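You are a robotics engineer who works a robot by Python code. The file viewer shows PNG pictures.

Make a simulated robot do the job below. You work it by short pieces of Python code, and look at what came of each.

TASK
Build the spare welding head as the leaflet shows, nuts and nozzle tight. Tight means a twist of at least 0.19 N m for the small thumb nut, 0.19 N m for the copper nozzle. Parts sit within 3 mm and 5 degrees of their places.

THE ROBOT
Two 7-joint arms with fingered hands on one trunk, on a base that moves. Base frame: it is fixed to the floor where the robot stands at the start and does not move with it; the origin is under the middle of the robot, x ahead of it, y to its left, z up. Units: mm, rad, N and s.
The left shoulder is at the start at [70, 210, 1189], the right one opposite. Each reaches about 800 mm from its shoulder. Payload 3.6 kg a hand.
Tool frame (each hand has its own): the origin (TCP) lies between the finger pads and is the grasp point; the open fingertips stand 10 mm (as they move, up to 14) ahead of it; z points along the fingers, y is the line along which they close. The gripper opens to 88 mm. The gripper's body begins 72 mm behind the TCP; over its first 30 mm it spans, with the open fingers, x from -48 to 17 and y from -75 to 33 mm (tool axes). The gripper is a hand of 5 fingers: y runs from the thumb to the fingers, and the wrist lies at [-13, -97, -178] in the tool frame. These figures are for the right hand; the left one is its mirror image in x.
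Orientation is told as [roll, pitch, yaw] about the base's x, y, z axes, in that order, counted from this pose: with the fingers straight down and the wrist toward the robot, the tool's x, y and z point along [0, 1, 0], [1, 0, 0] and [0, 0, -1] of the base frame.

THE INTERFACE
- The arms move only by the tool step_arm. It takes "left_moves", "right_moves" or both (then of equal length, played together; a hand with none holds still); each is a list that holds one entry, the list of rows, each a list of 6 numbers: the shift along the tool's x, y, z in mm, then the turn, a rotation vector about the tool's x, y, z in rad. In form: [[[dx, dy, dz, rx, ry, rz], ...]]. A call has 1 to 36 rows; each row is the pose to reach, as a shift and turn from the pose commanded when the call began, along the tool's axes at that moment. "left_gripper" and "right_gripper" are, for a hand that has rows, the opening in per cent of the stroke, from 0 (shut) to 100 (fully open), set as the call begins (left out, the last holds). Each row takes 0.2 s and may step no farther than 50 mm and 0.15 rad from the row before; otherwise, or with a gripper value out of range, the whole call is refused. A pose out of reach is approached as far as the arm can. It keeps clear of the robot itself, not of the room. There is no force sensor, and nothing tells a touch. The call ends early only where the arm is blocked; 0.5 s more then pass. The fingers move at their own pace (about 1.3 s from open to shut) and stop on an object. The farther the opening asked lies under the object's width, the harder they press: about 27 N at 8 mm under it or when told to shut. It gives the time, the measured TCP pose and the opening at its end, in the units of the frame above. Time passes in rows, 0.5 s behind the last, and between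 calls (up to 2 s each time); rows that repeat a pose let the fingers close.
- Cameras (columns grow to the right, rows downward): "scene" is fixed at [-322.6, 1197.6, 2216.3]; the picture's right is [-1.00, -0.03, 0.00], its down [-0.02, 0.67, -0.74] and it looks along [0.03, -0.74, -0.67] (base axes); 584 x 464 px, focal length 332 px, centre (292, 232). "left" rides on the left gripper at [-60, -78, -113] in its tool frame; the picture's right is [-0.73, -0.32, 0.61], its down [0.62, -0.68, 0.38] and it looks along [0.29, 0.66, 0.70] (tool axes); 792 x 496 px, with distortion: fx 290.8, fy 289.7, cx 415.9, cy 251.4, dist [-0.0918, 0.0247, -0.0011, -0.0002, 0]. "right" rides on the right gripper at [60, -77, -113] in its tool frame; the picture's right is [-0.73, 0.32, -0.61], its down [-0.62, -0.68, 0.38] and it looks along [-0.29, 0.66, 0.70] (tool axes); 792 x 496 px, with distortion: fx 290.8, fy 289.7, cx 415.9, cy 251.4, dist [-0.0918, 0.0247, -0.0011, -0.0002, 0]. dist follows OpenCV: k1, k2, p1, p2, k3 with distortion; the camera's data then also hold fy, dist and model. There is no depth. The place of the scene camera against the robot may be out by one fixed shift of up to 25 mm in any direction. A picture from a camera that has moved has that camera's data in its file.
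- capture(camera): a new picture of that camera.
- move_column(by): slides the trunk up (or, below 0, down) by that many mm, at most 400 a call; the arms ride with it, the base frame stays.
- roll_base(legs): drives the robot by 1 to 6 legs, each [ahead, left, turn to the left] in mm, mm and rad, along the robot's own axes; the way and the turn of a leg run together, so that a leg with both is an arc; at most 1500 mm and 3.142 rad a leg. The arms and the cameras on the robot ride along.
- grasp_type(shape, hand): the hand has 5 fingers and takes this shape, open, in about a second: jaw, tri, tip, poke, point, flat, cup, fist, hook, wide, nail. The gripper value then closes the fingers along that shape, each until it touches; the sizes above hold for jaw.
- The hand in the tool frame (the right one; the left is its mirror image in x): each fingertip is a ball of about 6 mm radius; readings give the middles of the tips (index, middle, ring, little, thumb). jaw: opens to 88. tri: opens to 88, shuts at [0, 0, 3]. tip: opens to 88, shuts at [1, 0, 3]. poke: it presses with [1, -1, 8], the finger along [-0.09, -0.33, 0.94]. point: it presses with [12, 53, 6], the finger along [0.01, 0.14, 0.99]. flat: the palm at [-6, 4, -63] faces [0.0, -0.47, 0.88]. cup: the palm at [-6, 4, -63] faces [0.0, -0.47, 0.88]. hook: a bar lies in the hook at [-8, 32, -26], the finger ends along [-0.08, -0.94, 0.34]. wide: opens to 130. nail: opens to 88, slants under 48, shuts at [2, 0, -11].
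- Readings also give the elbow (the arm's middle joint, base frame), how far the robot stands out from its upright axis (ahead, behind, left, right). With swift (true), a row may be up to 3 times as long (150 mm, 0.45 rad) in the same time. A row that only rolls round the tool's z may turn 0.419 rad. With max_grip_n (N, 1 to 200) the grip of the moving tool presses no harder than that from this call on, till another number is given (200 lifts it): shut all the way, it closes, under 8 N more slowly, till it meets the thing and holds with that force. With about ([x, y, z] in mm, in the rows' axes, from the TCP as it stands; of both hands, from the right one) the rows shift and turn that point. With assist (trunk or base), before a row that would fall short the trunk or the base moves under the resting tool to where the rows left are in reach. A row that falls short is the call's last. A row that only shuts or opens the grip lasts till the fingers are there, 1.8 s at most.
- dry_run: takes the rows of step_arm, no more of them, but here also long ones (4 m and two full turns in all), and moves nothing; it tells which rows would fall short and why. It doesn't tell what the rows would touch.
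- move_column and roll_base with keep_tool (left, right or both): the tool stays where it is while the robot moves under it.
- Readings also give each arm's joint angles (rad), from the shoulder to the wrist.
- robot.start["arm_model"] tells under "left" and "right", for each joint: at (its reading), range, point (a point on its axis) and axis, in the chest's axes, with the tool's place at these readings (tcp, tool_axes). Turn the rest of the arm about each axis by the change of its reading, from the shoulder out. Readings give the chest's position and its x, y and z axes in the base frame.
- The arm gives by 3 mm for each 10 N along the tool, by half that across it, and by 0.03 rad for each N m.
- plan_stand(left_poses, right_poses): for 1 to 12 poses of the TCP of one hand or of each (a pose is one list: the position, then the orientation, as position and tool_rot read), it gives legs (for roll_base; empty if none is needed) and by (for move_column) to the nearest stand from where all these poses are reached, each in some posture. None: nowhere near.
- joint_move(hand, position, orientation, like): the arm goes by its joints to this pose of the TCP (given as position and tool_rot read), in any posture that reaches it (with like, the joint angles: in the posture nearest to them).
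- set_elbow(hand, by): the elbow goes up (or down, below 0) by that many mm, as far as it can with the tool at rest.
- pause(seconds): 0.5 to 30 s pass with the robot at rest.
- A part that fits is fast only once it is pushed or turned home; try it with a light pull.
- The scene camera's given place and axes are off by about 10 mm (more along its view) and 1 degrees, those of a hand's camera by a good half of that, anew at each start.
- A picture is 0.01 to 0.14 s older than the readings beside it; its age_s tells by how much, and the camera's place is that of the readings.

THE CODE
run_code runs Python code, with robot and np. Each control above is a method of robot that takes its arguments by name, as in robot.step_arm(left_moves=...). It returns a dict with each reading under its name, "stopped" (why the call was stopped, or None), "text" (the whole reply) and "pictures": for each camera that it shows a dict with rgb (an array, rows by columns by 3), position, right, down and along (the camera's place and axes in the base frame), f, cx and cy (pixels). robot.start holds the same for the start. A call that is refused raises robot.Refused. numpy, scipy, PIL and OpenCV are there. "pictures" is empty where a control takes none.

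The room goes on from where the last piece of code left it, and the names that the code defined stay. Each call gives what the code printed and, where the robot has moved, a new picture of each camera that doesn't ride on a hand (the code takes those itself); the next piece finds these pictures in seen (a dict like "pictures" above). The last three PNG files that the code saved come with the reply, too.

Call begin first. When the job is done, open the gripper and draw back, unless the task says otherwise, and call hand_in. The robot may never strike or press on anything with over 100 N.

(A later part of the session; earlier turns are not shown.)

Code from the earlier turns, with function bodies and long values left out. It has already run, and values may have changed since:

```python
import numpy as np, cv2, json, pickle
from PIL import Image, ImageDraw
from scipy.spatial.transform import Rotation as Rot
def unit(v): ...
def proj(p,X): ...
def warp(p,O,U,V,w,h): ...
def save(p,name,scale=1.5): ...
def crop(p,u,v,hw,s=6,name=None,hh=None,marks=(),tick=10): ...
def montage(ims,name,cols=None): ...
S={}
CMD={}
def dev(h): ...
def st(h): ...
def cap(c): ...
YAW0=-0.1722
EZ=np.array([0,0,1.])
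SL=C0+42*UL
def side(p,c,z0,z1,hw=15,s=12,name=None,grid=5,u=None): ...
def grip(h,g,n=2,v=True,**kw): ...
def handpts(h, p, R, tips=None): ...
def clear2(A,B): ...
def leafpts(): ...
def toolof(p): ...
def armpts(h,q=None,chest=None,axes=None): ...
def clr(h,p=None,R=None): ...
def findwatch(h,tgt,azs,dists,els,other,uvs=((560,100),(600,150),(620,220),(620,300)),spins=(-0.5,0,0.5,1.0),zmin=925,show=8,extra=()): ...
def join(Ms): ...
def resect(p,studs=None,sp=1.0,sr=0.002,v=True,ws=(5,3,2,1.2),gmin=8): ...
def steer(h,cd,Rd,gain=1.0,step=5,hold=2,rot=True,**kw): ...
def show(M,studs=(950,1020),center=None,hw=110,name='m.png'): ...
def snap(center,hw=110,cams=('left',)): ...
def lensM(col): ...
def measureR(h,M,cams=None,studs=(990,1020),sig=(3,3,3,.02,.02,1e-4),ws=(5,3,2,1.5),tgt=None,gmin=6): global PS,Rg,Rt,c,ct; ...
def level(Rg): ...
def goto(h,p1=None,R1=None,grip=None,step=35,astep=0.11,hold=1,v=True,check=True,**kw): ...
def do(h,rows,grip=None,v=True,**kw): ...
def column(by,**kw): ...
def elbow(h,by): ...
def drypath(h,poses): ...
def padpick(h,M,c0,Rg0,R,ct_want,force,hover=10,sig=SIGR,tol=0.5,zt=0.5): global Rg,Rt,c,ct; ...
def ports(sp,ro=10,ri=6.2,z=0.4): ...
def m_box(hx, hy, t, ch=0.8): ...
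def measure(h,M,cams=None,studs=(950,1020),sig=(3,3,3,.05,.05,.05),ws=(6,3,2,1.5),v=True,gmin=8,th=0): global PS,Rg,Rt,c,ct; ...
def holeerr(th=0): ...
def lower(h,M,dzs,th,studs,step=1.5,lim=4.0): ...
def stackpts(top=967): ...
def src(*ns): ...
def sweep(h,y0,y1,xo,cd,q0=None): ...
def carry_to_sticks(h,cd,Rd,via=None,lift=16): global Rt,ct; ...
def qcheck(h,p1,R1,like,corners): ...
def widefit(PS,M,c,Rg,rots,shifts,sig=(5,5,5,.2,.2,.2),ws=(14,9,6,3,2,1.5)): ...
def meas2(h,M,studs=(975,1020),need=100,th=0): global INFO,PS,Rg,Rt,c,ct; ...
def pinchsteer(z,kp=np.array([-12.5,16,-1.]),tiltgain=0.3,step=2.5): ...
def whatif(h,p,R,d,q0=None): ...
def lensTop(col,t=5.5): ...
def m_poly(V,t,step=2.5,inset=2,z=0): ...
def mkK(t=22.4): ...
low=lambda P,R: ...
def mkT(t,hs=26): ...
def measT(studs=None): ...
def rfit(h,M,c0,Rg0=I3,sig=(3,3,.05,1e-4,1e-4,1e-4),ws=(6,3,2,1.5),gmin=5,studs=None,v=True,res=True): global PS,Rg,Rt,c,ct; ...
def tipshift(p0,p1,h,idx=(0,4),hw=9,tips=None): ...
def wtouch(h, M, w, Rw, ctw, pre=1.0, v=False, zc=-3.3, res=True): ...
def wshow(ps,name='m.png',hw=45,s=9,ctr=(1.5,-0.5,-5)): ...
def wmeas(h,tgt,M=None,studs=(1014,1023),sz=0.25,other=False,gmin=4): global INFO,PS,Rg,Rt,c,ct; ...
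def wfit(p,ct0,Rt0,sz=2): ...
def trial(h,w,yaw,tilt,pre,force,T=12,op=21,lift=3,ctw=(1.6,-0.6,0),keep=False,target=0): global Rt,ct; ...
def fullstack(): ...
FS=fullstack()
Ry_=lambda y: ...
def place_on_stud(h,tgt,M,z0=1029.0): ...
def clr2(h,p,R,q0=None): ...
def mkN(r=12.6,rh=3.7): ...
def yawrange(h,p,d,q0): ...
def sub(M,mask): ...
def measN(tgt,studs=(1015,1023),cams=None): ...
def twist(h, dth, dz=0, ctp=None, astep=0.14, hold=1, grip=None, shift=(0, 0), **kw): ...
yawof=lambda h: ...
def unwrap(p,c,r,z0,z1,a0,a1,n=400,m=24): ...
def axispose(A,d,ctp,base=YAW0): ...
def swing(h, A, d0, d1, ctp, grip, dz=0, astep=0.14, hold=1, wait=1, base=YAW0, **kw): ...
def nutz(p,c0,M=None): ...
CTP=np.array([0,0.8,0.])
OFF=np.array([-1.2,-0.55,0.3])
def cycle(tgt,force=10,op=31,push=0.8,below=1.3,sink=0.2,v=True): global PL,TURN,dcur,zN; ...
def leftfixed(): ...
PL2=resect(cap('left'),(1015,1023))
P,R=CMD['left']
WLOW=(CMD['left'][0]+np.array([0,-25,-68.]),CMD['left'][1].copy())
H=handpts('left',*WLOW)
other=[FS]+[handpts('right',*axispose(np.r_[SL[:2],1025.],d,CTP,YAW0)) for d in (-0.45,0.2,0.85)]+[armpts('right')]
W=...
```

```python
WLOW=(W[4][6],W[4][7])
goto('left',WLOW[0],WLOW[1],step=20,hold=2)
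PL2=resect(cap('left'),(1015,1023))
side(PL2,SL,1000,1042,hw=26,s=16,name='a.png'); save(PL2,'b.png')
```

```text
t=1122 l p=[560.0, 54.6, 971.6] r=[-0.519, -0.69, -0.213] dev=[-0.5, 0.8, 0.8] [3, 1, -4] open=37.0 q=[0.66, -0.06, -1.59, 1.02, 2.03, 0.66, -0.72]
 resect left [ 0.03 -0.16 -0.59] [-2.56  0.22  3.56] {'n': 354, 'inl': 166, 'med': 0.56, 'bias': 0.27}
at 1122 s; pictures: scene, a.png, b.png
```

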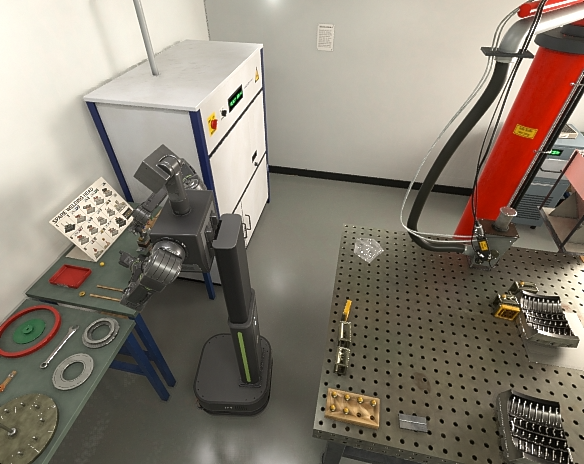

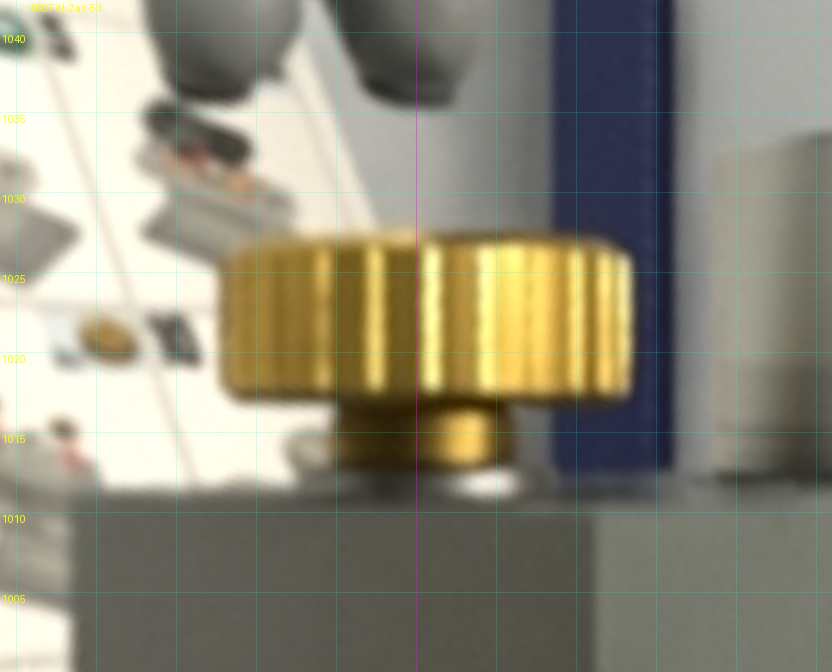

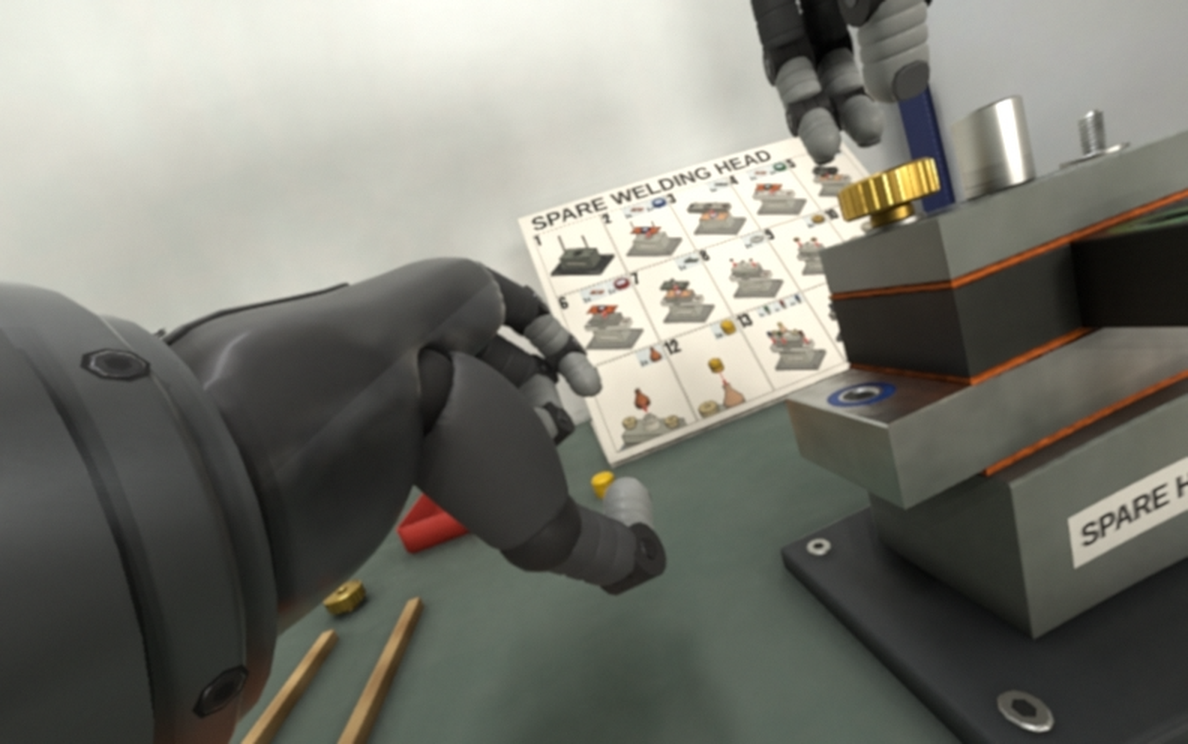

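```python
LREF=dict(PL2); LREF.pop('f32',None)
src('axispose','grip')
A=np.r_[SL[:2],1023.8]-OFF
P,R=axispose(A+EZ*22,0.6,CTP,YAW0); goto('right',P,R,33/0.88,step=10,hold=0)
P,R=axispose(A,0.6,CTP,YAW0); goto('right',P,R,step=8,hold=2); dcur=0.6
PL=leftfixed(); PR=resect(cap('right'),(1015,1023)); t,Rr=toolof(PR); print(t+Rr@CTP-np.r_[SL[:2],0], t-CMD['right'][0])
montage([side(PL,SL,1005,1040,hw=30,s=10),side(PR,SL,1000,1042,hw=30,s=10)],'a.png')
```

```text
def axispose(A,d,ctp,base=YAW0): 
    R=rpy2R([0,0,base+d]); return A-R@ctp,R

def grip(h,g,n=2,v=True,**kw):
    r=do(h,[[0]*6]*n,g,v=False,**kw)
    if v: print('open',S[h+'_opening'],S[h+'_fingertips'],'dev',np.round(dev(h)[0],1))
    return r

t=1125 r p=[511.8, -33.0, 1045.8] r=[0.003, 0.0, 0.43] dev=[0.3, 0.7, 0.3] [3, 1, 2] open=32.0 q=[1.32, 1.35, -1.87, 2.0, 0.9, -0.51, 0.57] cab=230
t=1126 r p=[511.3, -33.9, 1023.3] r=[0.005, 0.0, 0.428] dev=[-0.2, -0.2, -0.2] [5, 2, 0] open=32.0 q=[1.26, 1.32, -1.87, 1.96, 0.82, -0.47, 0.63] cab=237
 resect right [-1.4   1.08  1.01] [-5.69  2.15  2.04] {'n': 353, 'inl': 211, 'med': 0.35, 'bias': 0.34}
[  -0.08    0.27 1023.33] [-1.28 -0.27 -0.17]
at 1126 s; pictures: scene, a.png
```

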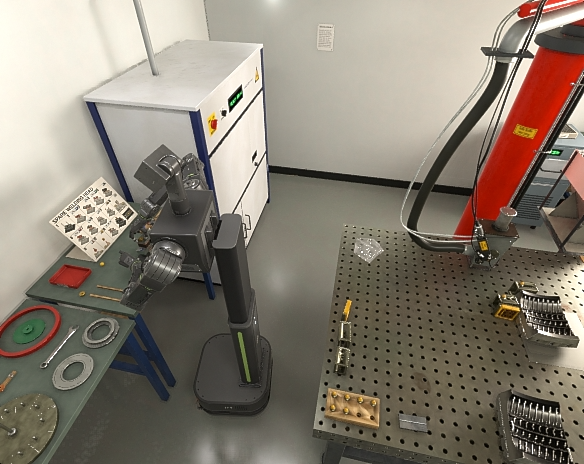

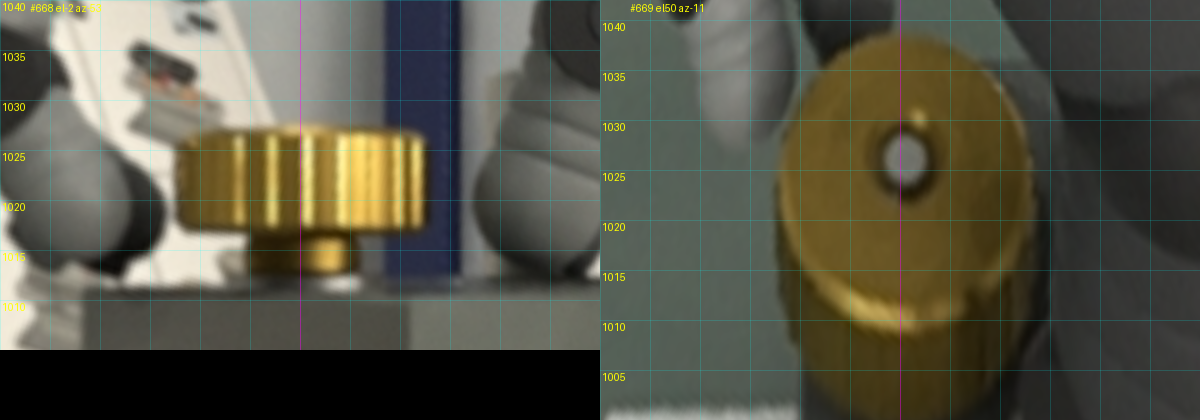

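```python
def strip(p,c,z0=1019.5,z1=1024.5,hw=15,s=20):
    c=np.array([c[0],c[1],0.]); d=c-p['position']; d[2]=0; d=unit(d); u=np.array([d[1],-d[0],0])
    im=warp(p,c-u*hw+EZ*z1,u/s,-EZ/s,int(2*hw*s),int((z1-z0)*s)).astype(float).mean(0)
    return im
def strips(L,name,h=26,labels=None):
    im=Image.fromarray(np.clip(np.concatenate([np.repeat(x[None],h,0) for x in L],0),0,255).astype(np.uint8)); dr=ImageDraw.Draw(im)
    for k in range(len(L)): dr.text((2,k*h+4),str(labels[k]) if labels else str(k),fill=(255,0,0))
    if name: im.save(name)
    return im
ST=[strip(PL,SL)]; LB=['open']
grip('right',0,2,max_grip_n=20); ST.append(strip(leftfixed(),SL)); LB.append('shut')
print(st('right'))
for k in range(10):
    swing('right',A,dcur,dcur-0.06,CTP,None,wait=0,hold=0); dcur-=0.06
    ST.append(strip(leftfixed(),SL)); LB.append(f'{dcur:.2f}')
    print(f"{dcur:.2f} o={S['right_opening']} dev",np.round(dev('right')[0],1),np.round(dev('right')[1]*1e3,1),[S['right_fingertips'][i] for i in (0,1,4)])
strips(ST,'a.png',labels=LB)
PL=leftfixed(); PR=cap('right')
montage([side(PL,SL,1005,1040,hw=30,s=10),side(PR,SL,1000,1042,hw=30,s=10)],'b.png')
```

```text
open 7.7 [[6.0, 11.5, 3.9], [-8.9, 5.9, -0.3], [-20.8, -6.9, -51.8], [-30.8, -7.4, -56.5], [-4.1, -8.8, 1.0]] dev [-0.8 -2.9  0.2]
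t=1128 r p=[510.7, -36.6, 1023.7] r=[0.002, 0.002, 0.426] dev=[-0.8, -2.9, 0.2] [1, 3, -2] open=7.7 q=[1.26, 1.32, -1.87, 1.96, 0.82, -0.47, 0.63] cab=234
0.54 o=7.9 dev [ 1.3 -3.2 -0.6] [ 2.1  2.9 -1.8] [[6.0, 11.5, 3.9], [-6.7, 5.2, 1.2], [-3.7, -10.3, 1.8]]
0.48 o=7.9 dev [ 1.2 -3.2 -0.6] [ 3.1 -3.2  4.2] [[6.0, 11.5, 3.9], [-8.1, 7.2, 2.0], [-5.5, -9.0, 0.9]]
0.42 o=7.6 dev [ 1.1 -2.9 -0.6] [ 2.2 -0.5  3.2] [[5.4, 11.1, 3.1], [-8.1, 7.2, 2.0], [-5.5, -9.0, 0.9]]
0.36 o=7.7 dev [ 1.1 -3.  -0.7] [ 2.2 -0.6  0.2] [[7.5, 11.0, 2.9], [-6.9, 7.3, 1.4], [-5.5, -9.0, 0.9]]
0.30 o=7.2 dev [ 1.  -3.4 -0.7] [4.8 1.6 2.2] [[8.6, 11.5, 4.5], [-6.9, 7.3, 1.4], [-5.5, -9.0, 0.9]]
0.24 o=6.9 dev [ 0.5 -3.6  0.5] [2.9 2.2 5.2] [[8.6, 11.5, 4.5], [-8.1, 4.5, 1.5], [-5.5, -9.0, 0.9]]
0.18 o=6.2 dev [-0.3 -5.2 -0.9] [1.  3.  0.2] [[10.6, 11.6, 4.6], [-6.8, 5.3, 1.2], [-5.0, -8.0, 1.1]]
0.12 o=6.6 dev [-0.8 -4.9 -1. ] [-5.1 -1.7 -0.8] [[6.7, 10.3, 3.5], [-7.4, 4.2, 1.2], [-3.8, -9.0, 0.5]]
LARGE DEV t=1134 r p=[509.0, -40.6, 1023.6] r=[-0.012, -0.002, -0.115] dev=[-2.5, -7.3, 0.1] [-12, -1, -3] open=4.3 q=[1.12, 1.26, -1.74, 2.07, 0.4, -0.92, 1.43] cab=243
Traceback (most recent call last):
  File "code219", line 14, in <module>
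    swing('right',A,dcur,dcur-0.06,CTP,None,wait=0,hold=0); dcur-=0.06
    ~~~~~^^^^^^^^^^^^^^^^^^^^^^^^^^^^^^^^^^^^^^^^^^^^^^^^^
  File "code206", line 16, in swing
    if np.linalg.norm(dev(h)[0])>6: raise Stop('large deviation '+st(h))
                                    ^^^^^^^^^^^^^^^^^^^^^^^^^^^^^^^^^^^^
Stop: large deviation t=1134 r p=[509.0, -40.6, 1023.6] r=[-0.012, -0.002, -0.115] dev=[-2.5, -7.3, 0.1] [-12, -1, -3] open=4.3 q=[1.12, 1.26, -1.74, 2.07, 0.4, -0.92, 1.43] cab=243
at 1134 s; pictures: scene
```

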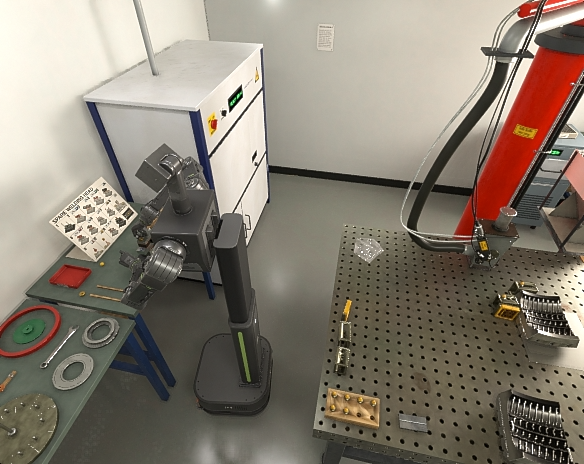

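```python
PL=leftfixed(); PR=cap('right'); ST.append(strip(PL,SL)); LB.append('0.06'); dcur=0.06
print(S['right_fingertips'])
grip('right',36/0.88,1); print(st('right'))
PLo=leftfixed(); PRo=cap('right'); ST.append(strip(PLo,SL)); LB.append('open')
strips(ST,'a.png',labels=LB)
u=proj(PR,np.array([[SL[0],SL[1],1022]]))[0]
montage([side(PL,SL,1000,1045,hw=30,s=10),crop(PR,u[0],u[1],50,s=6),side(PLo,SL,1000,1045,hw=30,s=10),crop(PRo,u[0],u[1],50,s=6)],'b.png',cols=2)
```

```text
[[8.0, 5.6, 1.6], [-8.9, 0.6, 0.1], [-21.1, -3.4, -55.1], [-30.0, -5.2, -59.6], [-6.3, -0.5, -1.4]]
open 37.2 [[6.4, 24.5, 3.2], [-6.8, 24.4, 3.6], [-21.2, -5.2, -47.1], [-30.3, -7.2, -51.6], [1.1, -25.9, 2.9]] dev [-0.2 -1.4  0.6]
t=1136 r p=[511.3, -34.7, 1024.1] r=[0.0, -0.002, -0.115] dev=[-0.2, -1.4, 0.6] [0, -2, -3] open=37.2 q=[1.12, 1.25, -1.74, 2.07, 0.4, -0.91, 1.44] cab=245
at 1136 s; pictures: scene, a.png, b.png
```

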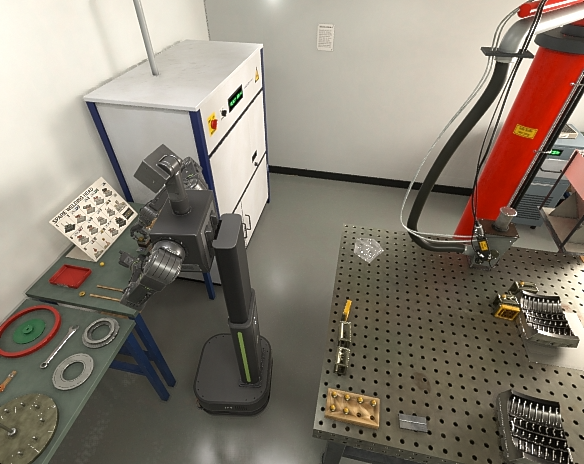

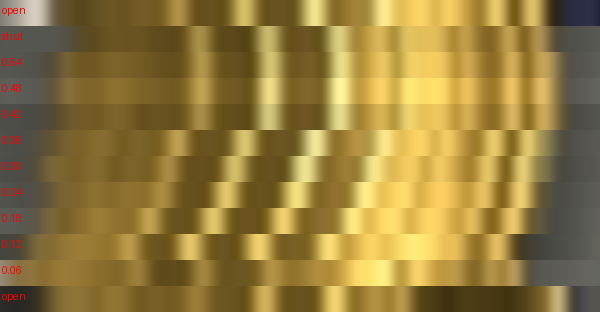

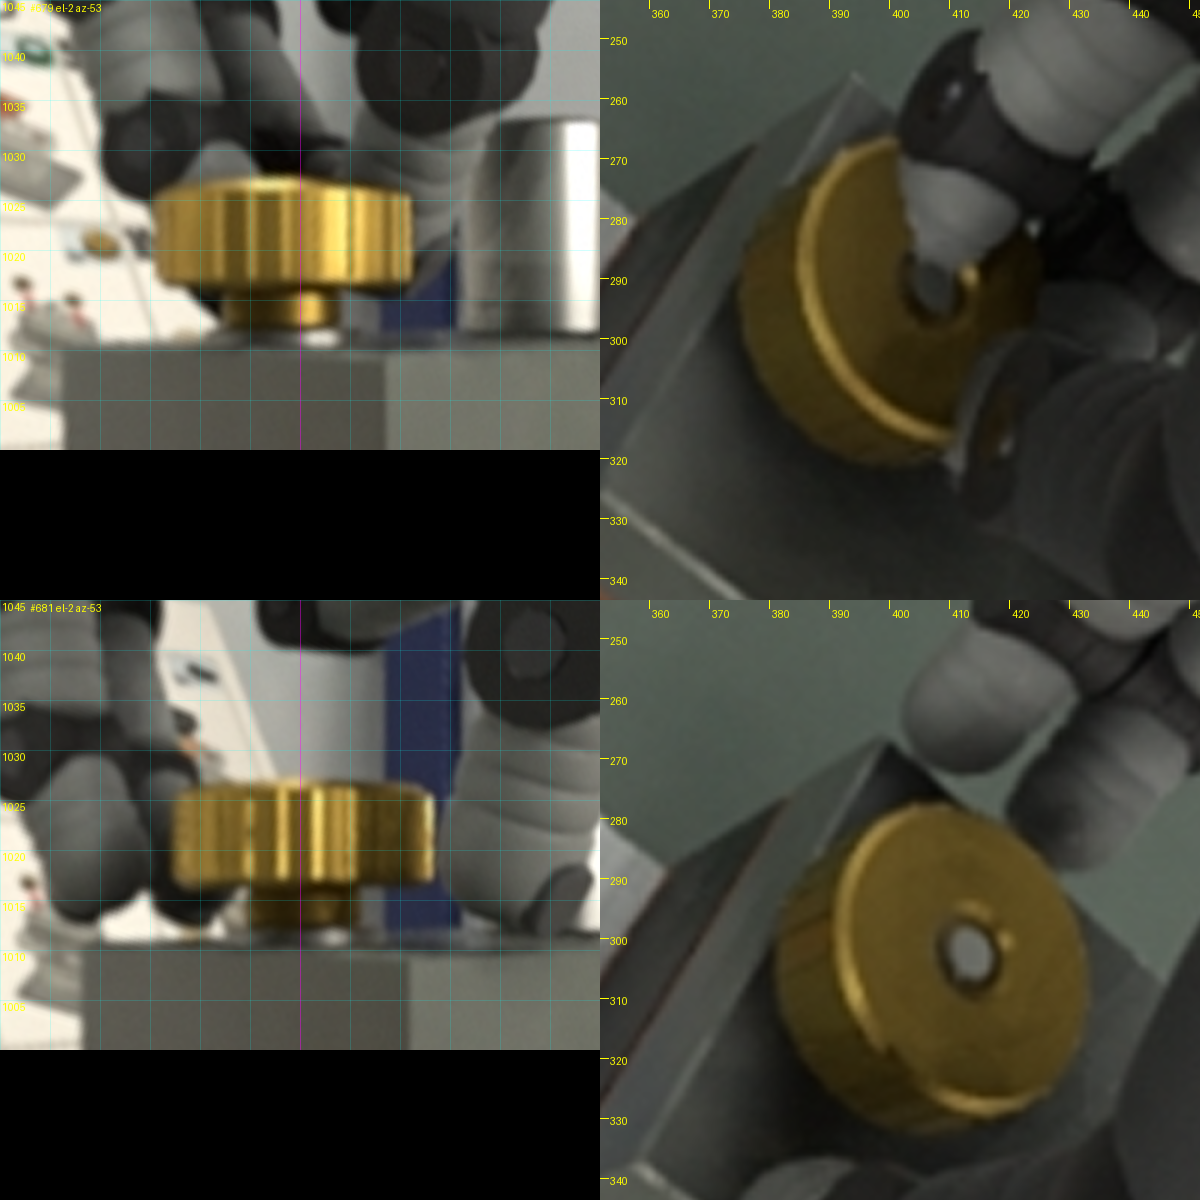

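```python
def camyaw(p):
    t,R=toolof(p); return t,R
def tstroke(tgt,z,d0,d1,force,ctp,op=34,h='right',off=None,studs=(1015,1023),strp=None):
    global dcur
    A=np.r_[tgt[:2],z]-(OFF if off is None else off)
    swing(h,A,dcur,d0,ctp,op/0.88,hold=1); dcur=d0
    l0=leftfixed(); dv0=dev(h)
    grip(h,0,2,v=False,max_grip_n=force); o0=S[h+'_opening']; dv1=dev(h); l1=leftfixed()
    swing(h,A,d0,d1,ctp,None,wait=0,hold=0,astep=0.1); dcur=d1
    pa=cap(h); l2=leftfixed(); o1=S[h+'_opening']; dv2=dev(h); tp=[S[h+'_fingertips'][i] for i in (0,1,4)]
    grip(h,op/0.88,1,v=False); pb=cap(h); l3=leftfixed(); dv3=dev(h)
    pa=resect(pa,studs,v=False); pb=resect(pb,studs,v=False); ta,Ra=toolof(pa); tb,Rb=toolof(pb)
    rv=Rot.from_matrix(Ra@Rb.T).as_rotvec()*1e3
    print(f"t={S['t']} F={force} o={o0}->{o1} shut shift(tool)",np.round(CMD[h][1].T@(dv1[0]-dv0[0]),1),'load shift(tool)',np.round(Rb.T@(ta-tb),1),'twist cam',np.round(rv,1),'read',np.round((dv2[1]-dv3[1])*1e3,1),tp)
    return [l0,l1,l2,l3],pa,pb
CT2=np.array([-2.5,1.0,0])
Ls,pa,pb=tstroke(SL,1024.3,0.5,0.2,14,CT2)
ST=[strip(p,SL) for p in Ls]; strips(ST,'a.png',labels=['open','shut','turned','open'])
u=proj(pa,np.array([[SL[0],SL[1],1022]]))[0]
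montage([side(Ls[2],SL,1000,1045,hw=30,s=10),crop(pa,u[0],u[1],50,s=6)],'b.png',cols=2)
```

```text
t=1141.8 F=14 o=16.6->13.5 shut shift(tool) [ 0.3 -0.4  0.5] load shift(tool) [ 0.2 -0.3  0.1] twist cam [-0.1 -2.2  0.9] read [ 2.1 -1.9  0. ] [[6.6, 9.6, 2.3], [-6.7, 11.2, 3.0], [-3.7, -13.0, 1.7]]
at 1142 s; pictures: scene, a.png, b.png
```

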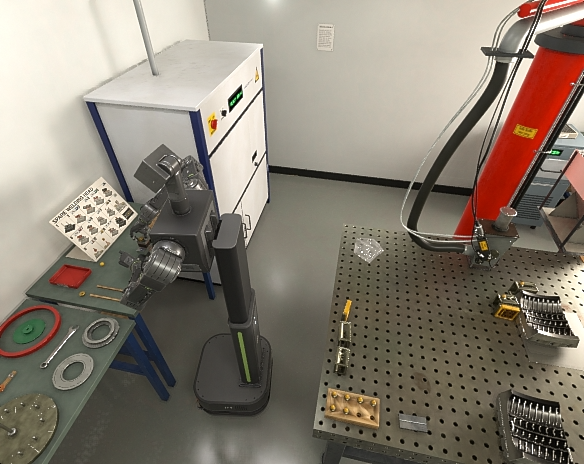

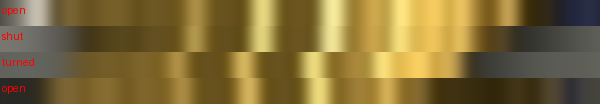

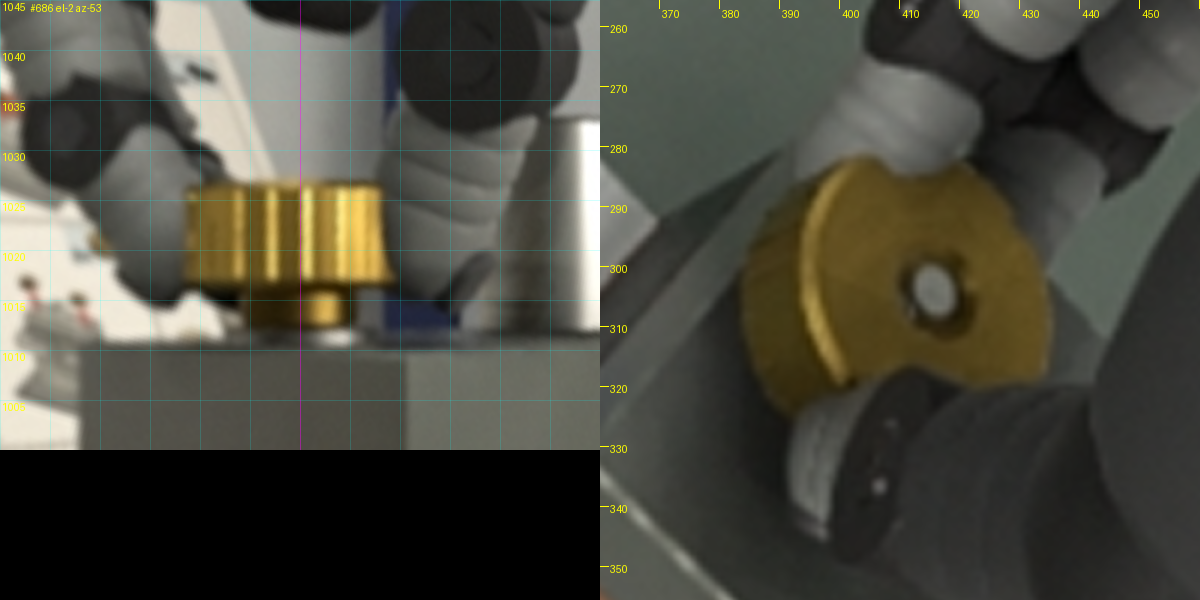

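```python
def fine(tgt,z,d0,n,force,ctp,step=0.07,op=34,h='right',zs=(1019.5,1024.5),name='a.png',off=None,release=True):
    global dcur,ST,FP
    A=np.r_[tgt[:2],z]-(OFF if off is None else off)
    swing(h,A,dcur,d0,ctp,op/0.88,hold=1); dcur=d0
    FP=[leftfixed()]; LB=['open']; dv0=dev(h)
    grip(h,0,2,v=False,max_grip_n=force); FP.append(leftfixed()); LB.append('shut')
    def rep(lab): print(lab,f"o={S[h+'_opening']} shift",np.round(CMD[h][1].T@(dev(h)[0]-dv0[0]),1),'rot',np.round(dev(h)[1]*1e3,1),[S[h+'_fingertips'][i] for i in (0,1,4)])
    rep('shut')
    for k in range(n):
        swing(h,A,dcur,dcur-step,ctp,None,wait=0,hold=0); dcur-=step
        FP.append(leftfixed()); LB.append(f'{dcur:.2f}'); rep(LB[-1])
        if np.linalg.norm(dev(h)[0]-dv0[0])>4: break
    if release: grip(h,op/0.88,1,v=False); FP.append(leftfixed()); LB.append('open'); rep('open')
    a=strips([strip(p,tgt,*zs) for p in FP],None,labels=LB); b=strips([strip(p,tgt,1003,1008,hw=25,s=20) for p in FP],None,labels=LB)
    im=Image.new('RGB',(a.width+b.width,a.height)); im.paste(a,(0,0)); im.paste(b,(a.width,0)); im.save(name)
fine(SL,1024.3,0.6,8,14,CT2)
```

```text
shut o=18.2 shift [ 0.3  0.5 -0.1] rot [-3.5  2.8 -2.8] [[8.0, 13.5, 4.0], [-7.4, 13.9, 2.7], [0.5, -16.0, 2.3]]
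0.53 o=17.3 shift [ 0.   0.1 -0. ] rot [ 1.1 -2.8  1.2] [[7.0, 10.3, 3.0], [-8.1, 12.4, 1.2], [0.3, -13.1, 1.4]]
0.46 o=13.4 shift [ 0.9 -0.   0.1] rot [-0.4 -2.2  1.2] [[7.9, 9.6, 3.3], [-6.4, 11.2, 3.5], [-1.1, -14.7, 1.6]]
0.39 o=10.7 shift [0.8 0.2 0.2] rot [ 0.6 -2.9 -3.8] [[7.1, 8.1, 2.4], [-7.2, 10.5, 3.5], [-1.8, -13.3, 2.0]]
0.32 o=10.5 shift [1.  0.1 0.1] rot [ 3.3 -1.5 -0.8] [[7.1, 8.1, 2.4], [-5.7, 10.1, 2.7], [-3.2, -13.0, 2.1]]
0.25 o=9.9 shift [1.3 0.6 0.4] rot [ 1.9  1.1 -2.8] [[7.1, 8.1, 2.4], [-5.7, 10.1, 2.7], [-5.3, -12.9, 2.1]]
0.18 o=9.5 shift [1.4 0.4 0.5] rot [ 6.  -1.  -0.8] [[8.5, 7.1, 3.0], [-7.8, 10.1, 4.0], [-5.3, -12.9, 2.1]]
0.11 o=9.1 shift [ 1.2 -0.1  0.5] rot [ 1.1  1.9 -1.8] [[9.1, 6.0, 3.5], [-9.2, 8.7, 2.8], [-5.2, -11.9, 0.8]]
0.04 o=8.4 shift [ 1.1 -0.  -0.1] rot [-2.   0.3 -0.8] [[6.7, 7.9, 3.1], [-7.6, 9.5, 4.4], [-5.0, -12.2, 1.4]]
open o=32.8 shift [ 2.2 -0.3 -1. ] rot [-0.7  2.1 -0.8] [[6.9, 23.0, 3.5], [-6.9, 23.2, 4.0], [0.3, -24.0, 2.9]]
at 1153 s; pictures: scene, a.png
```

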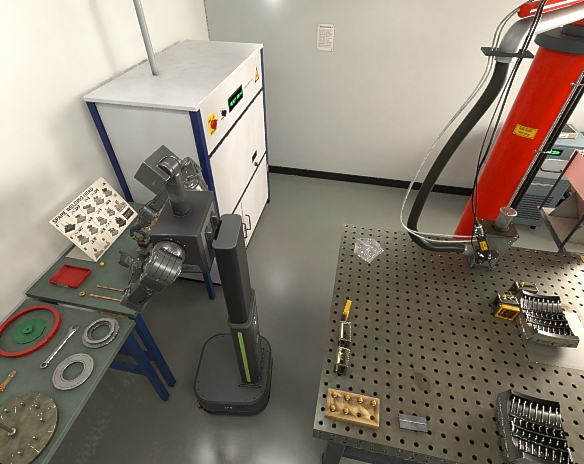

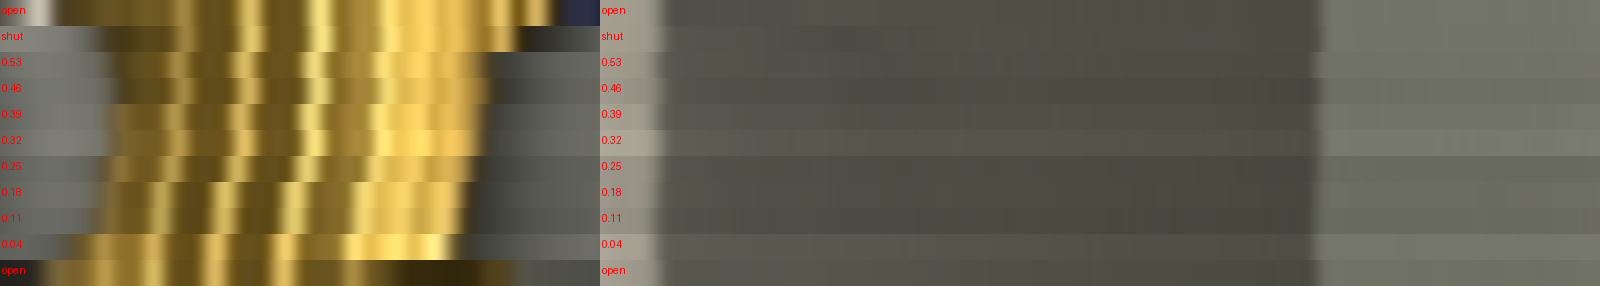

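```python
A=np.r_[SL[:2],1023.5]-OFF
swing('right',A,dcur,0.3,CT2,34/0.88,hold=1); dcur=0.3
z0=dev('right')[0][2]
grip('right',0,2,max_grip_n=10)
pr0=resect(cap('right'),(1015,1023),v=False); t0,_=toolof(pr0); c0=CMD['right'][0].copy()
for k in range(7):
    do('right',[[0,0,-2.0,0,0,0]],None,v=False)
    p=resect(cap('right'),(1015,1023),v=False); t,_=toolof(p)
    print(k,'cmd dz',round(CMD['right'][0][2]-c0[2],1),'cam dz',round(t[2]-t0[2],1),'dev',np.round(dev('right')[0],1),'o',S['right_opening'],[S['right_fingertips'][i] for i in (0,1,4)])
    if S['right_opening']<6: break
grip('right',34/0.88,1); print(st('right'))
```

```text
open 17.0 [[6.4, 13.9, 4.2], [-8.3, 15.4, 3.8], [-20.5, -6.9, -49.9], [-29.7, -6.7, -55.4], [-0.4, -17.0, 2.4]] dev [-0.  -1.1  0.8]
0 cmd dz 2.0 cam dz 0.4 dev [ 0.2 -1.4 -0.7] o 17.0 [[6.4, 13.9, 4.2], [-7.4, 13.5, 4.8], [-0.4, -17.0, 2.4]]
1 cmd dz 4.0 cam dz 1.2 dev [-0.7 -1.5 -1.5] o 16.2 [[7.6, 12.3, 3.8], [-7.3, 15.2, 4.0], [0.0, -16.8, 3.4]]
2 cmd dz 6.0 cam dz 1.4 dev [-0.8 -1.1 -3.2] o 16.4 [[7.6, 12.3, 3.8], [-7.2, 13.6, 4.1], [-0.4, -17.2, 2.0]]
3 cmd dz 8.0 cam dz 3.4 dev [-0.3  0.2 -4.4] o 16.5 [[7.6, 13.0, 2.8], [-5.9, 15.0, 3.9], [-0.4, -17.2, 2.0]]
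4 cmd dz 10.0 cam dz 9.5 dev [-0.2 -0.7  0. ] o 15.3 [[6.6, 9.9, 3.3], [-6.5, 14.6, 3.8], [1.6, -11.8, 1.8]]
5 cmd dz 12.0 cam dz 10.0 dev [-0.5 -0.6 -1.7] o 14.0 [[6.3, 9.7, 2.4], [-7.5, 14.9, 4.0], [1.3, -11.1, 2.2]]
6 cmd dz 14.0 cam dz 10.2 dev [-0.5 -1.3 -3.7] o 13.7 [[6.6, 9.6, 3.3], [-7.5, 14.9, 4.0], [1.3, -11.1, 2.2]]
open 34.2 [[6.7, 22.9, 3.0], [-6.6, 22.7, 3.6], [-21.0, -5.8, -46.5], [-30.1, -6.3, -52.2], [0.3, -23.9, 2.4]] dev [-0.1 -1.1 -0.8]
t=1160 r p=[510.8, -32.1, 1036.7] r=[0.0, 0.0, 0.132] dev=[-0.1, -1.1, -0.8] [0, 0, 4] open=34.2 q=[1.22, 1.32, -1.79, 2.08, 0.55, -0.72, 1.12] cab=234
at 1161 s; pictures: scene
```

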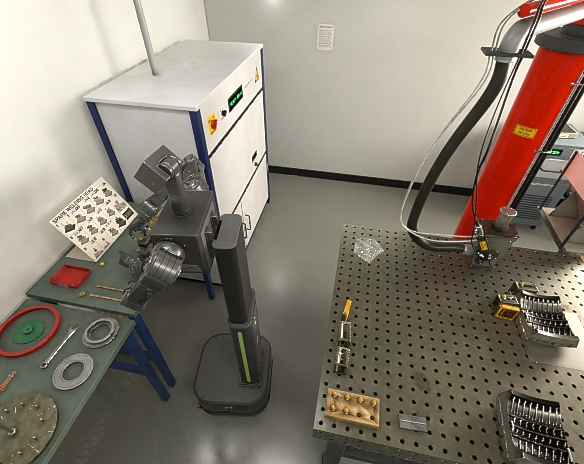

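```python
A=np.r_[SL[:2],1024.5]-OFF
P,R=axispose(A,0.3,CT2,YAW0); goto('right',P,R,step=8,hold=0); dcur=0.3
fine(SL,1024.5,0.75,11,19,CT2,step=0.08)
```

```text
t=1161 r p=[512.0, -31.4, 1024.1] r=[0.0, 0.0, 0.132] dev=[1.1, -0.4, -0.1] [0, 0, 4] open=34.6 q=[1.18, 1.3, -1.79, 2.05, 0.5, -0.7, 1.16] cab=237
shut o=15.2 shift [ 1.   0.9 -0.5] rot [-0.6 -2.8 -1.8] [[8.5, 11.0, 3.2], [-9.0, 13.6, 2.5], [0.9, -16.0, 2.1]]
0.67 o=15.1 shift [0.8 1.2 0.7] rot [ 3.2 -1.7 -0.8] [[7.9, 11.2, 2.3], [-9.0, 13.6, 2.5], [-1.0, -15.8, 1.8]]
0.59 o=15.1 shift [1.1 1.4 1. ] rot [-1.8 -0.8  1.2] [[7.9, 11.2, 2.3], [-9.0, 13.6, 2.5], [-1.0, -15.8, 1.8]]
0.51 o=14.6 shift [1.1 1.3 0.8] rot [0.3 2.2 0.2] [[8.5, 9.9, 2.7], [-9.0, 13.6, 2.5], [-1.7, -16.7, 1.3]]
0.43 o=14.2 shift [ 2.4  1.5 -1.1] rot [4.6 2.2 3.2] [[8.5, 9.9, 2.7], [-7.4, 14.2, 3.2], [-3.0, -15.5, 2.7]]
0.35 o=14.2 shift [ 2.   1.4 -1.2] rot [-2.3  1.6  4.2] [[8.5, 9.9, 2.7], [-7.4, 14.2, 3.2], [-1.3, -15.7, 2.2]]
0.27 o=13.9 shift [ 1.7  0.7 -0.3] rot [0.9 1.1 1.2] [[8.5, 9.9, 2.7], [-7.4, 14.2, 3.2], [0.7, -15.9, 2.2]]
0.19 o=14.4 shift [ 1.6  0.9 -0. ] rot [4.  1.1 0.2] [[6.4, 10.5, 3.5], [-7.4, 14.2, 3.2], [1.0, -15.7, 2.4]]
0.11 o=11.4 shift [ 2.3  0.7 -0.7] rot [-4.   0.2  2.2] [[6.4, 5.9, 1.9], [-6.8, 11.2, 2.7], [4.6, -10.0, 1.0]]
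0.03 o=6.6 shift [ 5.7  1.4 -0.5] rot [1.5 3.8 5.2] [[6.7, 2.0, 1.9], [-6.0, 11.7, 4.0], [4.8, -7.8, 1.7]]
open o=35.4 shift [-0.   0.1 -0.2] rot [1.7 4.8 3.2] [[8.6, 22.8, 3.0], [-7.1, 23.5, 2.4], [0.2, -25.0, 2.0]]
at 1173 s; pictures: scene, a.png
```

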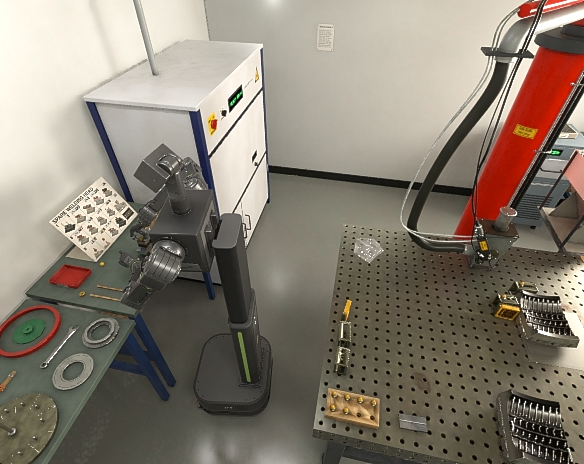

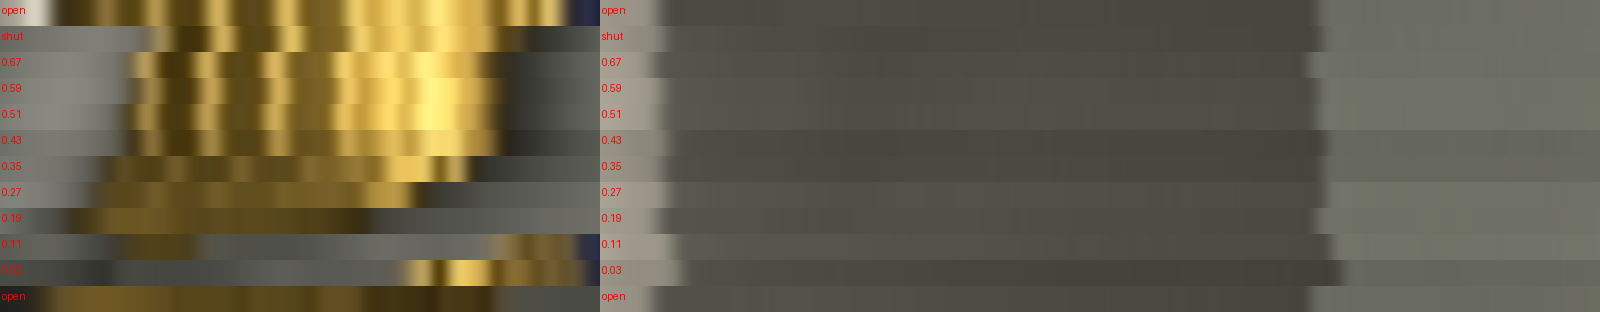

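```python
CT2=np.array([-1.5,1.0,0])
fine(SL,1024.5,0.85,7,8,CT2,step=0.08)
side(FP[0],SL,1000,1045,hw=30,s=12,name='b.png')
```

```text
shut o=14.5 shift [ 0.3 -0.2  0.2] rot [-3.1 -2.5  2.2] [[6.8, 11.0, 2.8], [-7.8, 10.2, 1.3], [-0.6, -13.3, 2.7]]
0.77 o=14.2 shift [0.1 0.2 1.1] rot [1.7 1.1 4.2] [[7.6, 9.6, 3.0], [-7.8, 10.2, 1.3], [-1.4, -12.9, 2.0]]
0.69 o=13.9 shift [-0.1 -0.1  0.8] rot [ 4.3  2.5 -0.8] [[7.8, 10.0, 2.7], [-7.8, 10.2, 1.3], [-2.5, -12.7, 2.0]]
0.61 o=13.1 shift [ 0.  -0.1  0.7] rot [ 3.5 -5.   2.2] [[7.8, 10.0, 2.7], [-7.5, 11.0, 3.3], [-2.5, -12.7, 2.0]]
0.53 o=12.6 shift [-0.3 -0.1  0.5] rot [ 0.5 -4.1  2.2] [[7.8, 10.0, 2.7], [-8.7, 10.2, 2.2], [-2.5, -12.7, 2.0]]
0.45 o=12.2 shift [-0.   0.7 -0.3] rot [ 4.4 -0.8 -1.8] [[6.8, 10.3, 3.4], [-7.0, 10.3, 2.9], [-3.3, -13.0, 2.2]]
0.37 o=11.1 shift [-0.4  0.8 -0.5] rot [ 2.2 -0.6 -3.8] [[8.5, 9.1, 3.1], [-7.0, 10.3, 2.9], [-3.8, -13.5, 1.8]]
0.29 o=10.6 shift [-2.4  0.1 -0.5] rot [-2.7 -2.3  1.2] [[7.9, 10.6, 3.0], [-7.0, 10.3, 2.9], [-3.8, -13.5, 1.8]]
open o=33.4 shift [-0.5 -1.7 -0.6] rot [-3.  -0.4 -0.8] [[7.0, 21.7, 2.6], [-7.3, 23.1, 3.5], [-0.3, -24.2, 1.7]]
at 1184 s; pictures: scene, a.png, b.png
```

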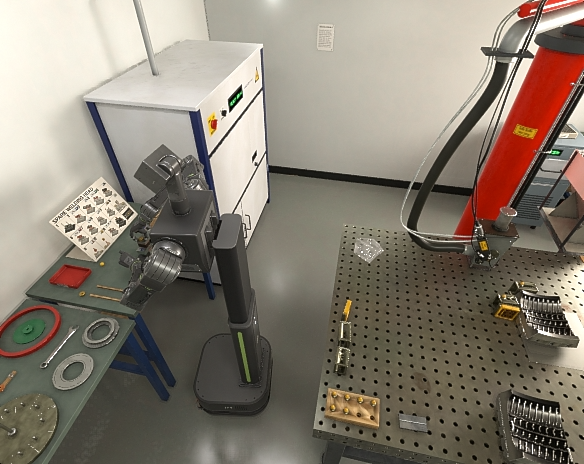

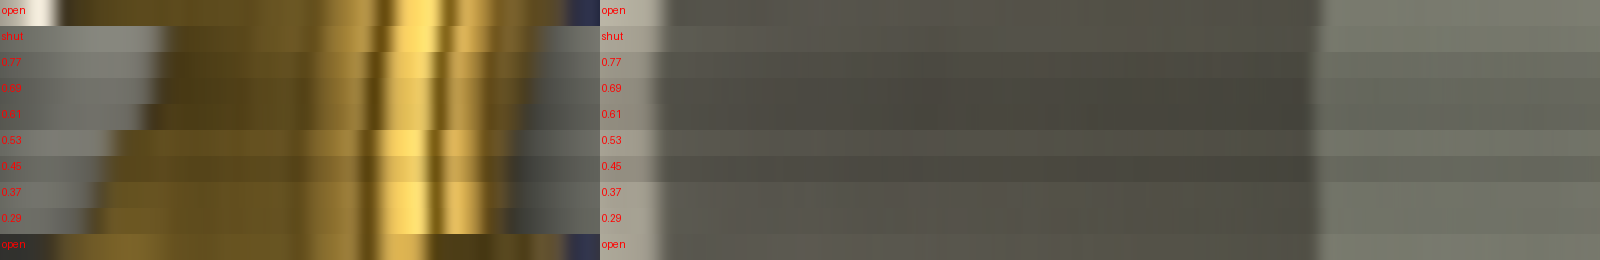

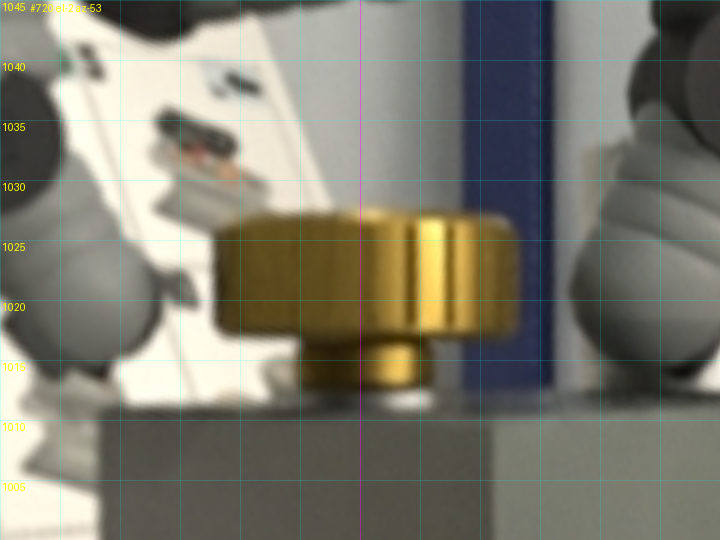

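```python
A=np.r_[SL[:2],1024.5]-OFF; REC=[]
for d in np.arange(0.85,-0.45,-0.14):
    swing('right',A,dcur,d,CT2,33/0.88,hold=0); dcur=d
    grip('right',0,3,v=False,max_grip_n=4)
    p=resect(cap('right'),(1015,1023),v=False); t,R=toolof(p); tp=np.array([S['right_fingertips'][i] for i in (0,1,4)])@R.T+t-np.r_[SL[:2],0]
    print(f"d={d:.2f} o={S['right_opening']}",'r',np.round(np.hypot(tp[:,0],tp[:,1]),1),'az',np.round(np.degrees(np.arctan2(tp[:,1],tp[:,0]))),'z',np.round(tp[:,2],1)); REC.append((d,S['right_opening'],tp,p))
grip('right',34/0.88,1)
```

```text
d=0.85 o=18.8 r [16.4 15.1 17.9] az [  71.   20. -143.] z [1022.5 1020.5 1022.6]
d=0.71 o=19.6 r [17.  15.2 17.3] az [  63.   10. -154.] z [1021.5 1021.5 1021.8]
d=0.57 o=17.2 r [16.4 16.  17.8] az [  58.    7. -166.] z [1020.6 1021.  1021.8]
d=0.43 o=15.7 r [17.3 15.7 17.3] az [  52.   -2. -173.] z [1020.5 1021.4 1021.6]
d=0.29 o=19.1 r [16.5 15.  17.1] az [ 39. -12. 178.] z [1022.4 1021.5 1022.3]
d=0.15 o=18.3 r [16.9 15.8 17.7] az [ 31. -22. 171.] z [1020.6 1021.4 1022.2]
d=0.01 o=19.2 r [17.  14.9 18.5] az [ 26. -26. 161.] z [1021.8 1020.7 1022. ]
d=-0.13 o=18.7 r [16.6 15.6 17.5] az [ 15. -33. 157.] z [1021.3 1021.1 1020.5]
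d=-0.27 o=16.6 r [16.7 15.7 18.6] az [ 13. -40. 147.] z [1020.2 1020.3 1021.3]
d=-0.41 o=18.2 r [17.1 15.6 17.2] az [  5. -50. 139.] z [1020.1 1021.1 1021.7]
open 33.1 [[7.2, 22.6, 4.6], [-6.4, 23.0, 2.9], [-21.7, -5.5, -47.0], [-29.4, -6.8, -53.2], [0.0, -24.3, 2.8]] dev [-0.9  0.5 -0.3]
at 1219 s; pictures: scene
```

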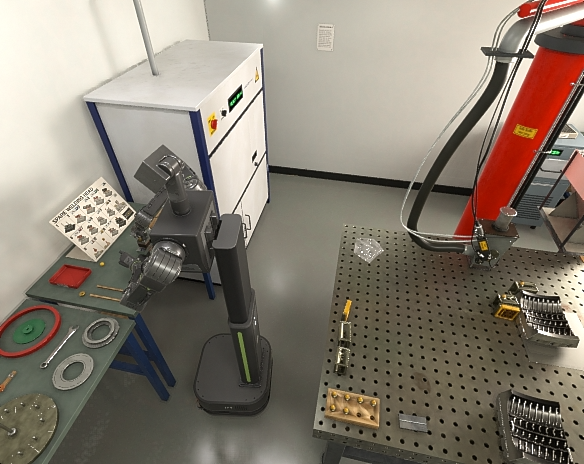

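```python
fine(SL,1025.0,0.85,6,26,CT2,step=0.08)
```

```text
shut o=11.8 shift [0.4 0.3 0.5] rot [0.8 0.6 5.2] [[2.6, 11.9, 2.9], [-8.4, 10.1, 2.5], [2.3, -12.8, 1.4]]
0.77 o=11.0 shift [ 2.9  2.  -0.1] rot [-0.3  2.2  4.2] [[4.2, 12.1, 2.9], [-8.0, 10.4, 1.7], [0.1, -13.0, 2.3]]
0.69 o=10.9 shift [ 3.4 -0.3 -1.6] rot [2.5 3.7 6.2] [[4.2, 12.1, 2.9], [-7.8, 11.2, 2.8], [-1.4, -12.8, 2.4]]
0.61 o=11.1 shift [ 2.4  0.7 -0.6] rot [ 3.9 -5.9  3.2] [[4.2, 12.1, 2.9], [-8.8, 11.8, 3.3], [-4.5, -13.7, 2.1]]
0.53 o=10.1 shift [ 2.1 -2.3  0. ] rot [ 7.1 -4.8 -1.8] [[5.7, 10.0, 3.1], [-11.2, 7.6, 2.9], [-4.4, -11.3, 1.5]]
0.45 o=7.5 shift [ 2.1 -1.7  0. ] rot [ 1.7  1.5 -1.8] [[9.0, 8.9, 3.0], [-12.7, 6.3, 0.7], [-3.8, -10.3, 1.6]]
0.37 o=6.5 shift [ 2.2 -1.6  0.1] rot [6.9 1.4 0.2] [[9.0, 7.9, 3.1], [-12.7, 6.3, 0.7], [-5.5, -10.3, 1.1]]
open o=35.4 shift [ 2.2 -0.3  0.2] rot [-1.4  1.8  0.2] [[6.9, 22.7, 2.7], [-6.7, 22.4, 2.9], [-0.1, -23.3, 1.9]]
at 1230 s; pictures: scene, a.png
```

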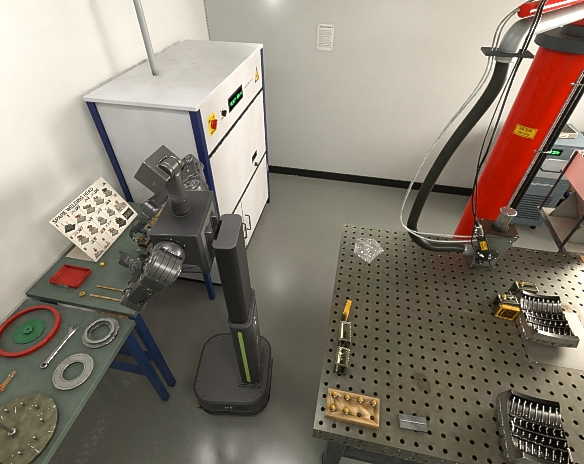

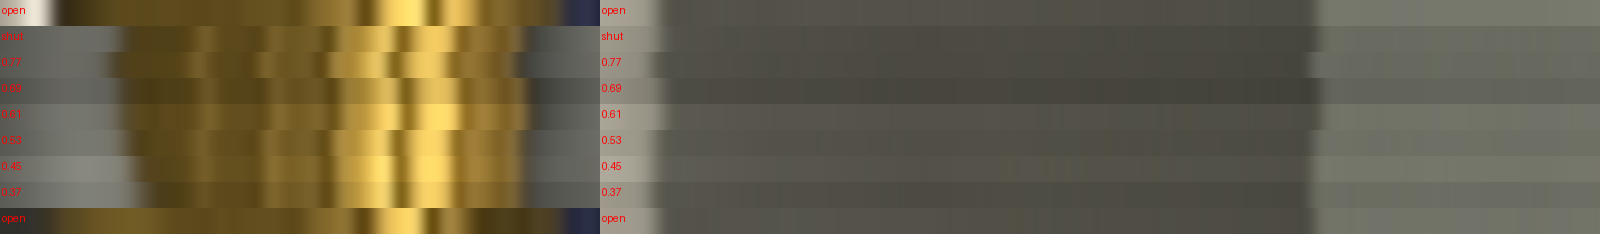

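```python
montage([side(FP[k],SL,1003,1035,hw=20,s=12) for k in (0,1,3,5,7,8)],'a.png',cols=3)
```

```text
at 1230 s; pictures: a.png
```

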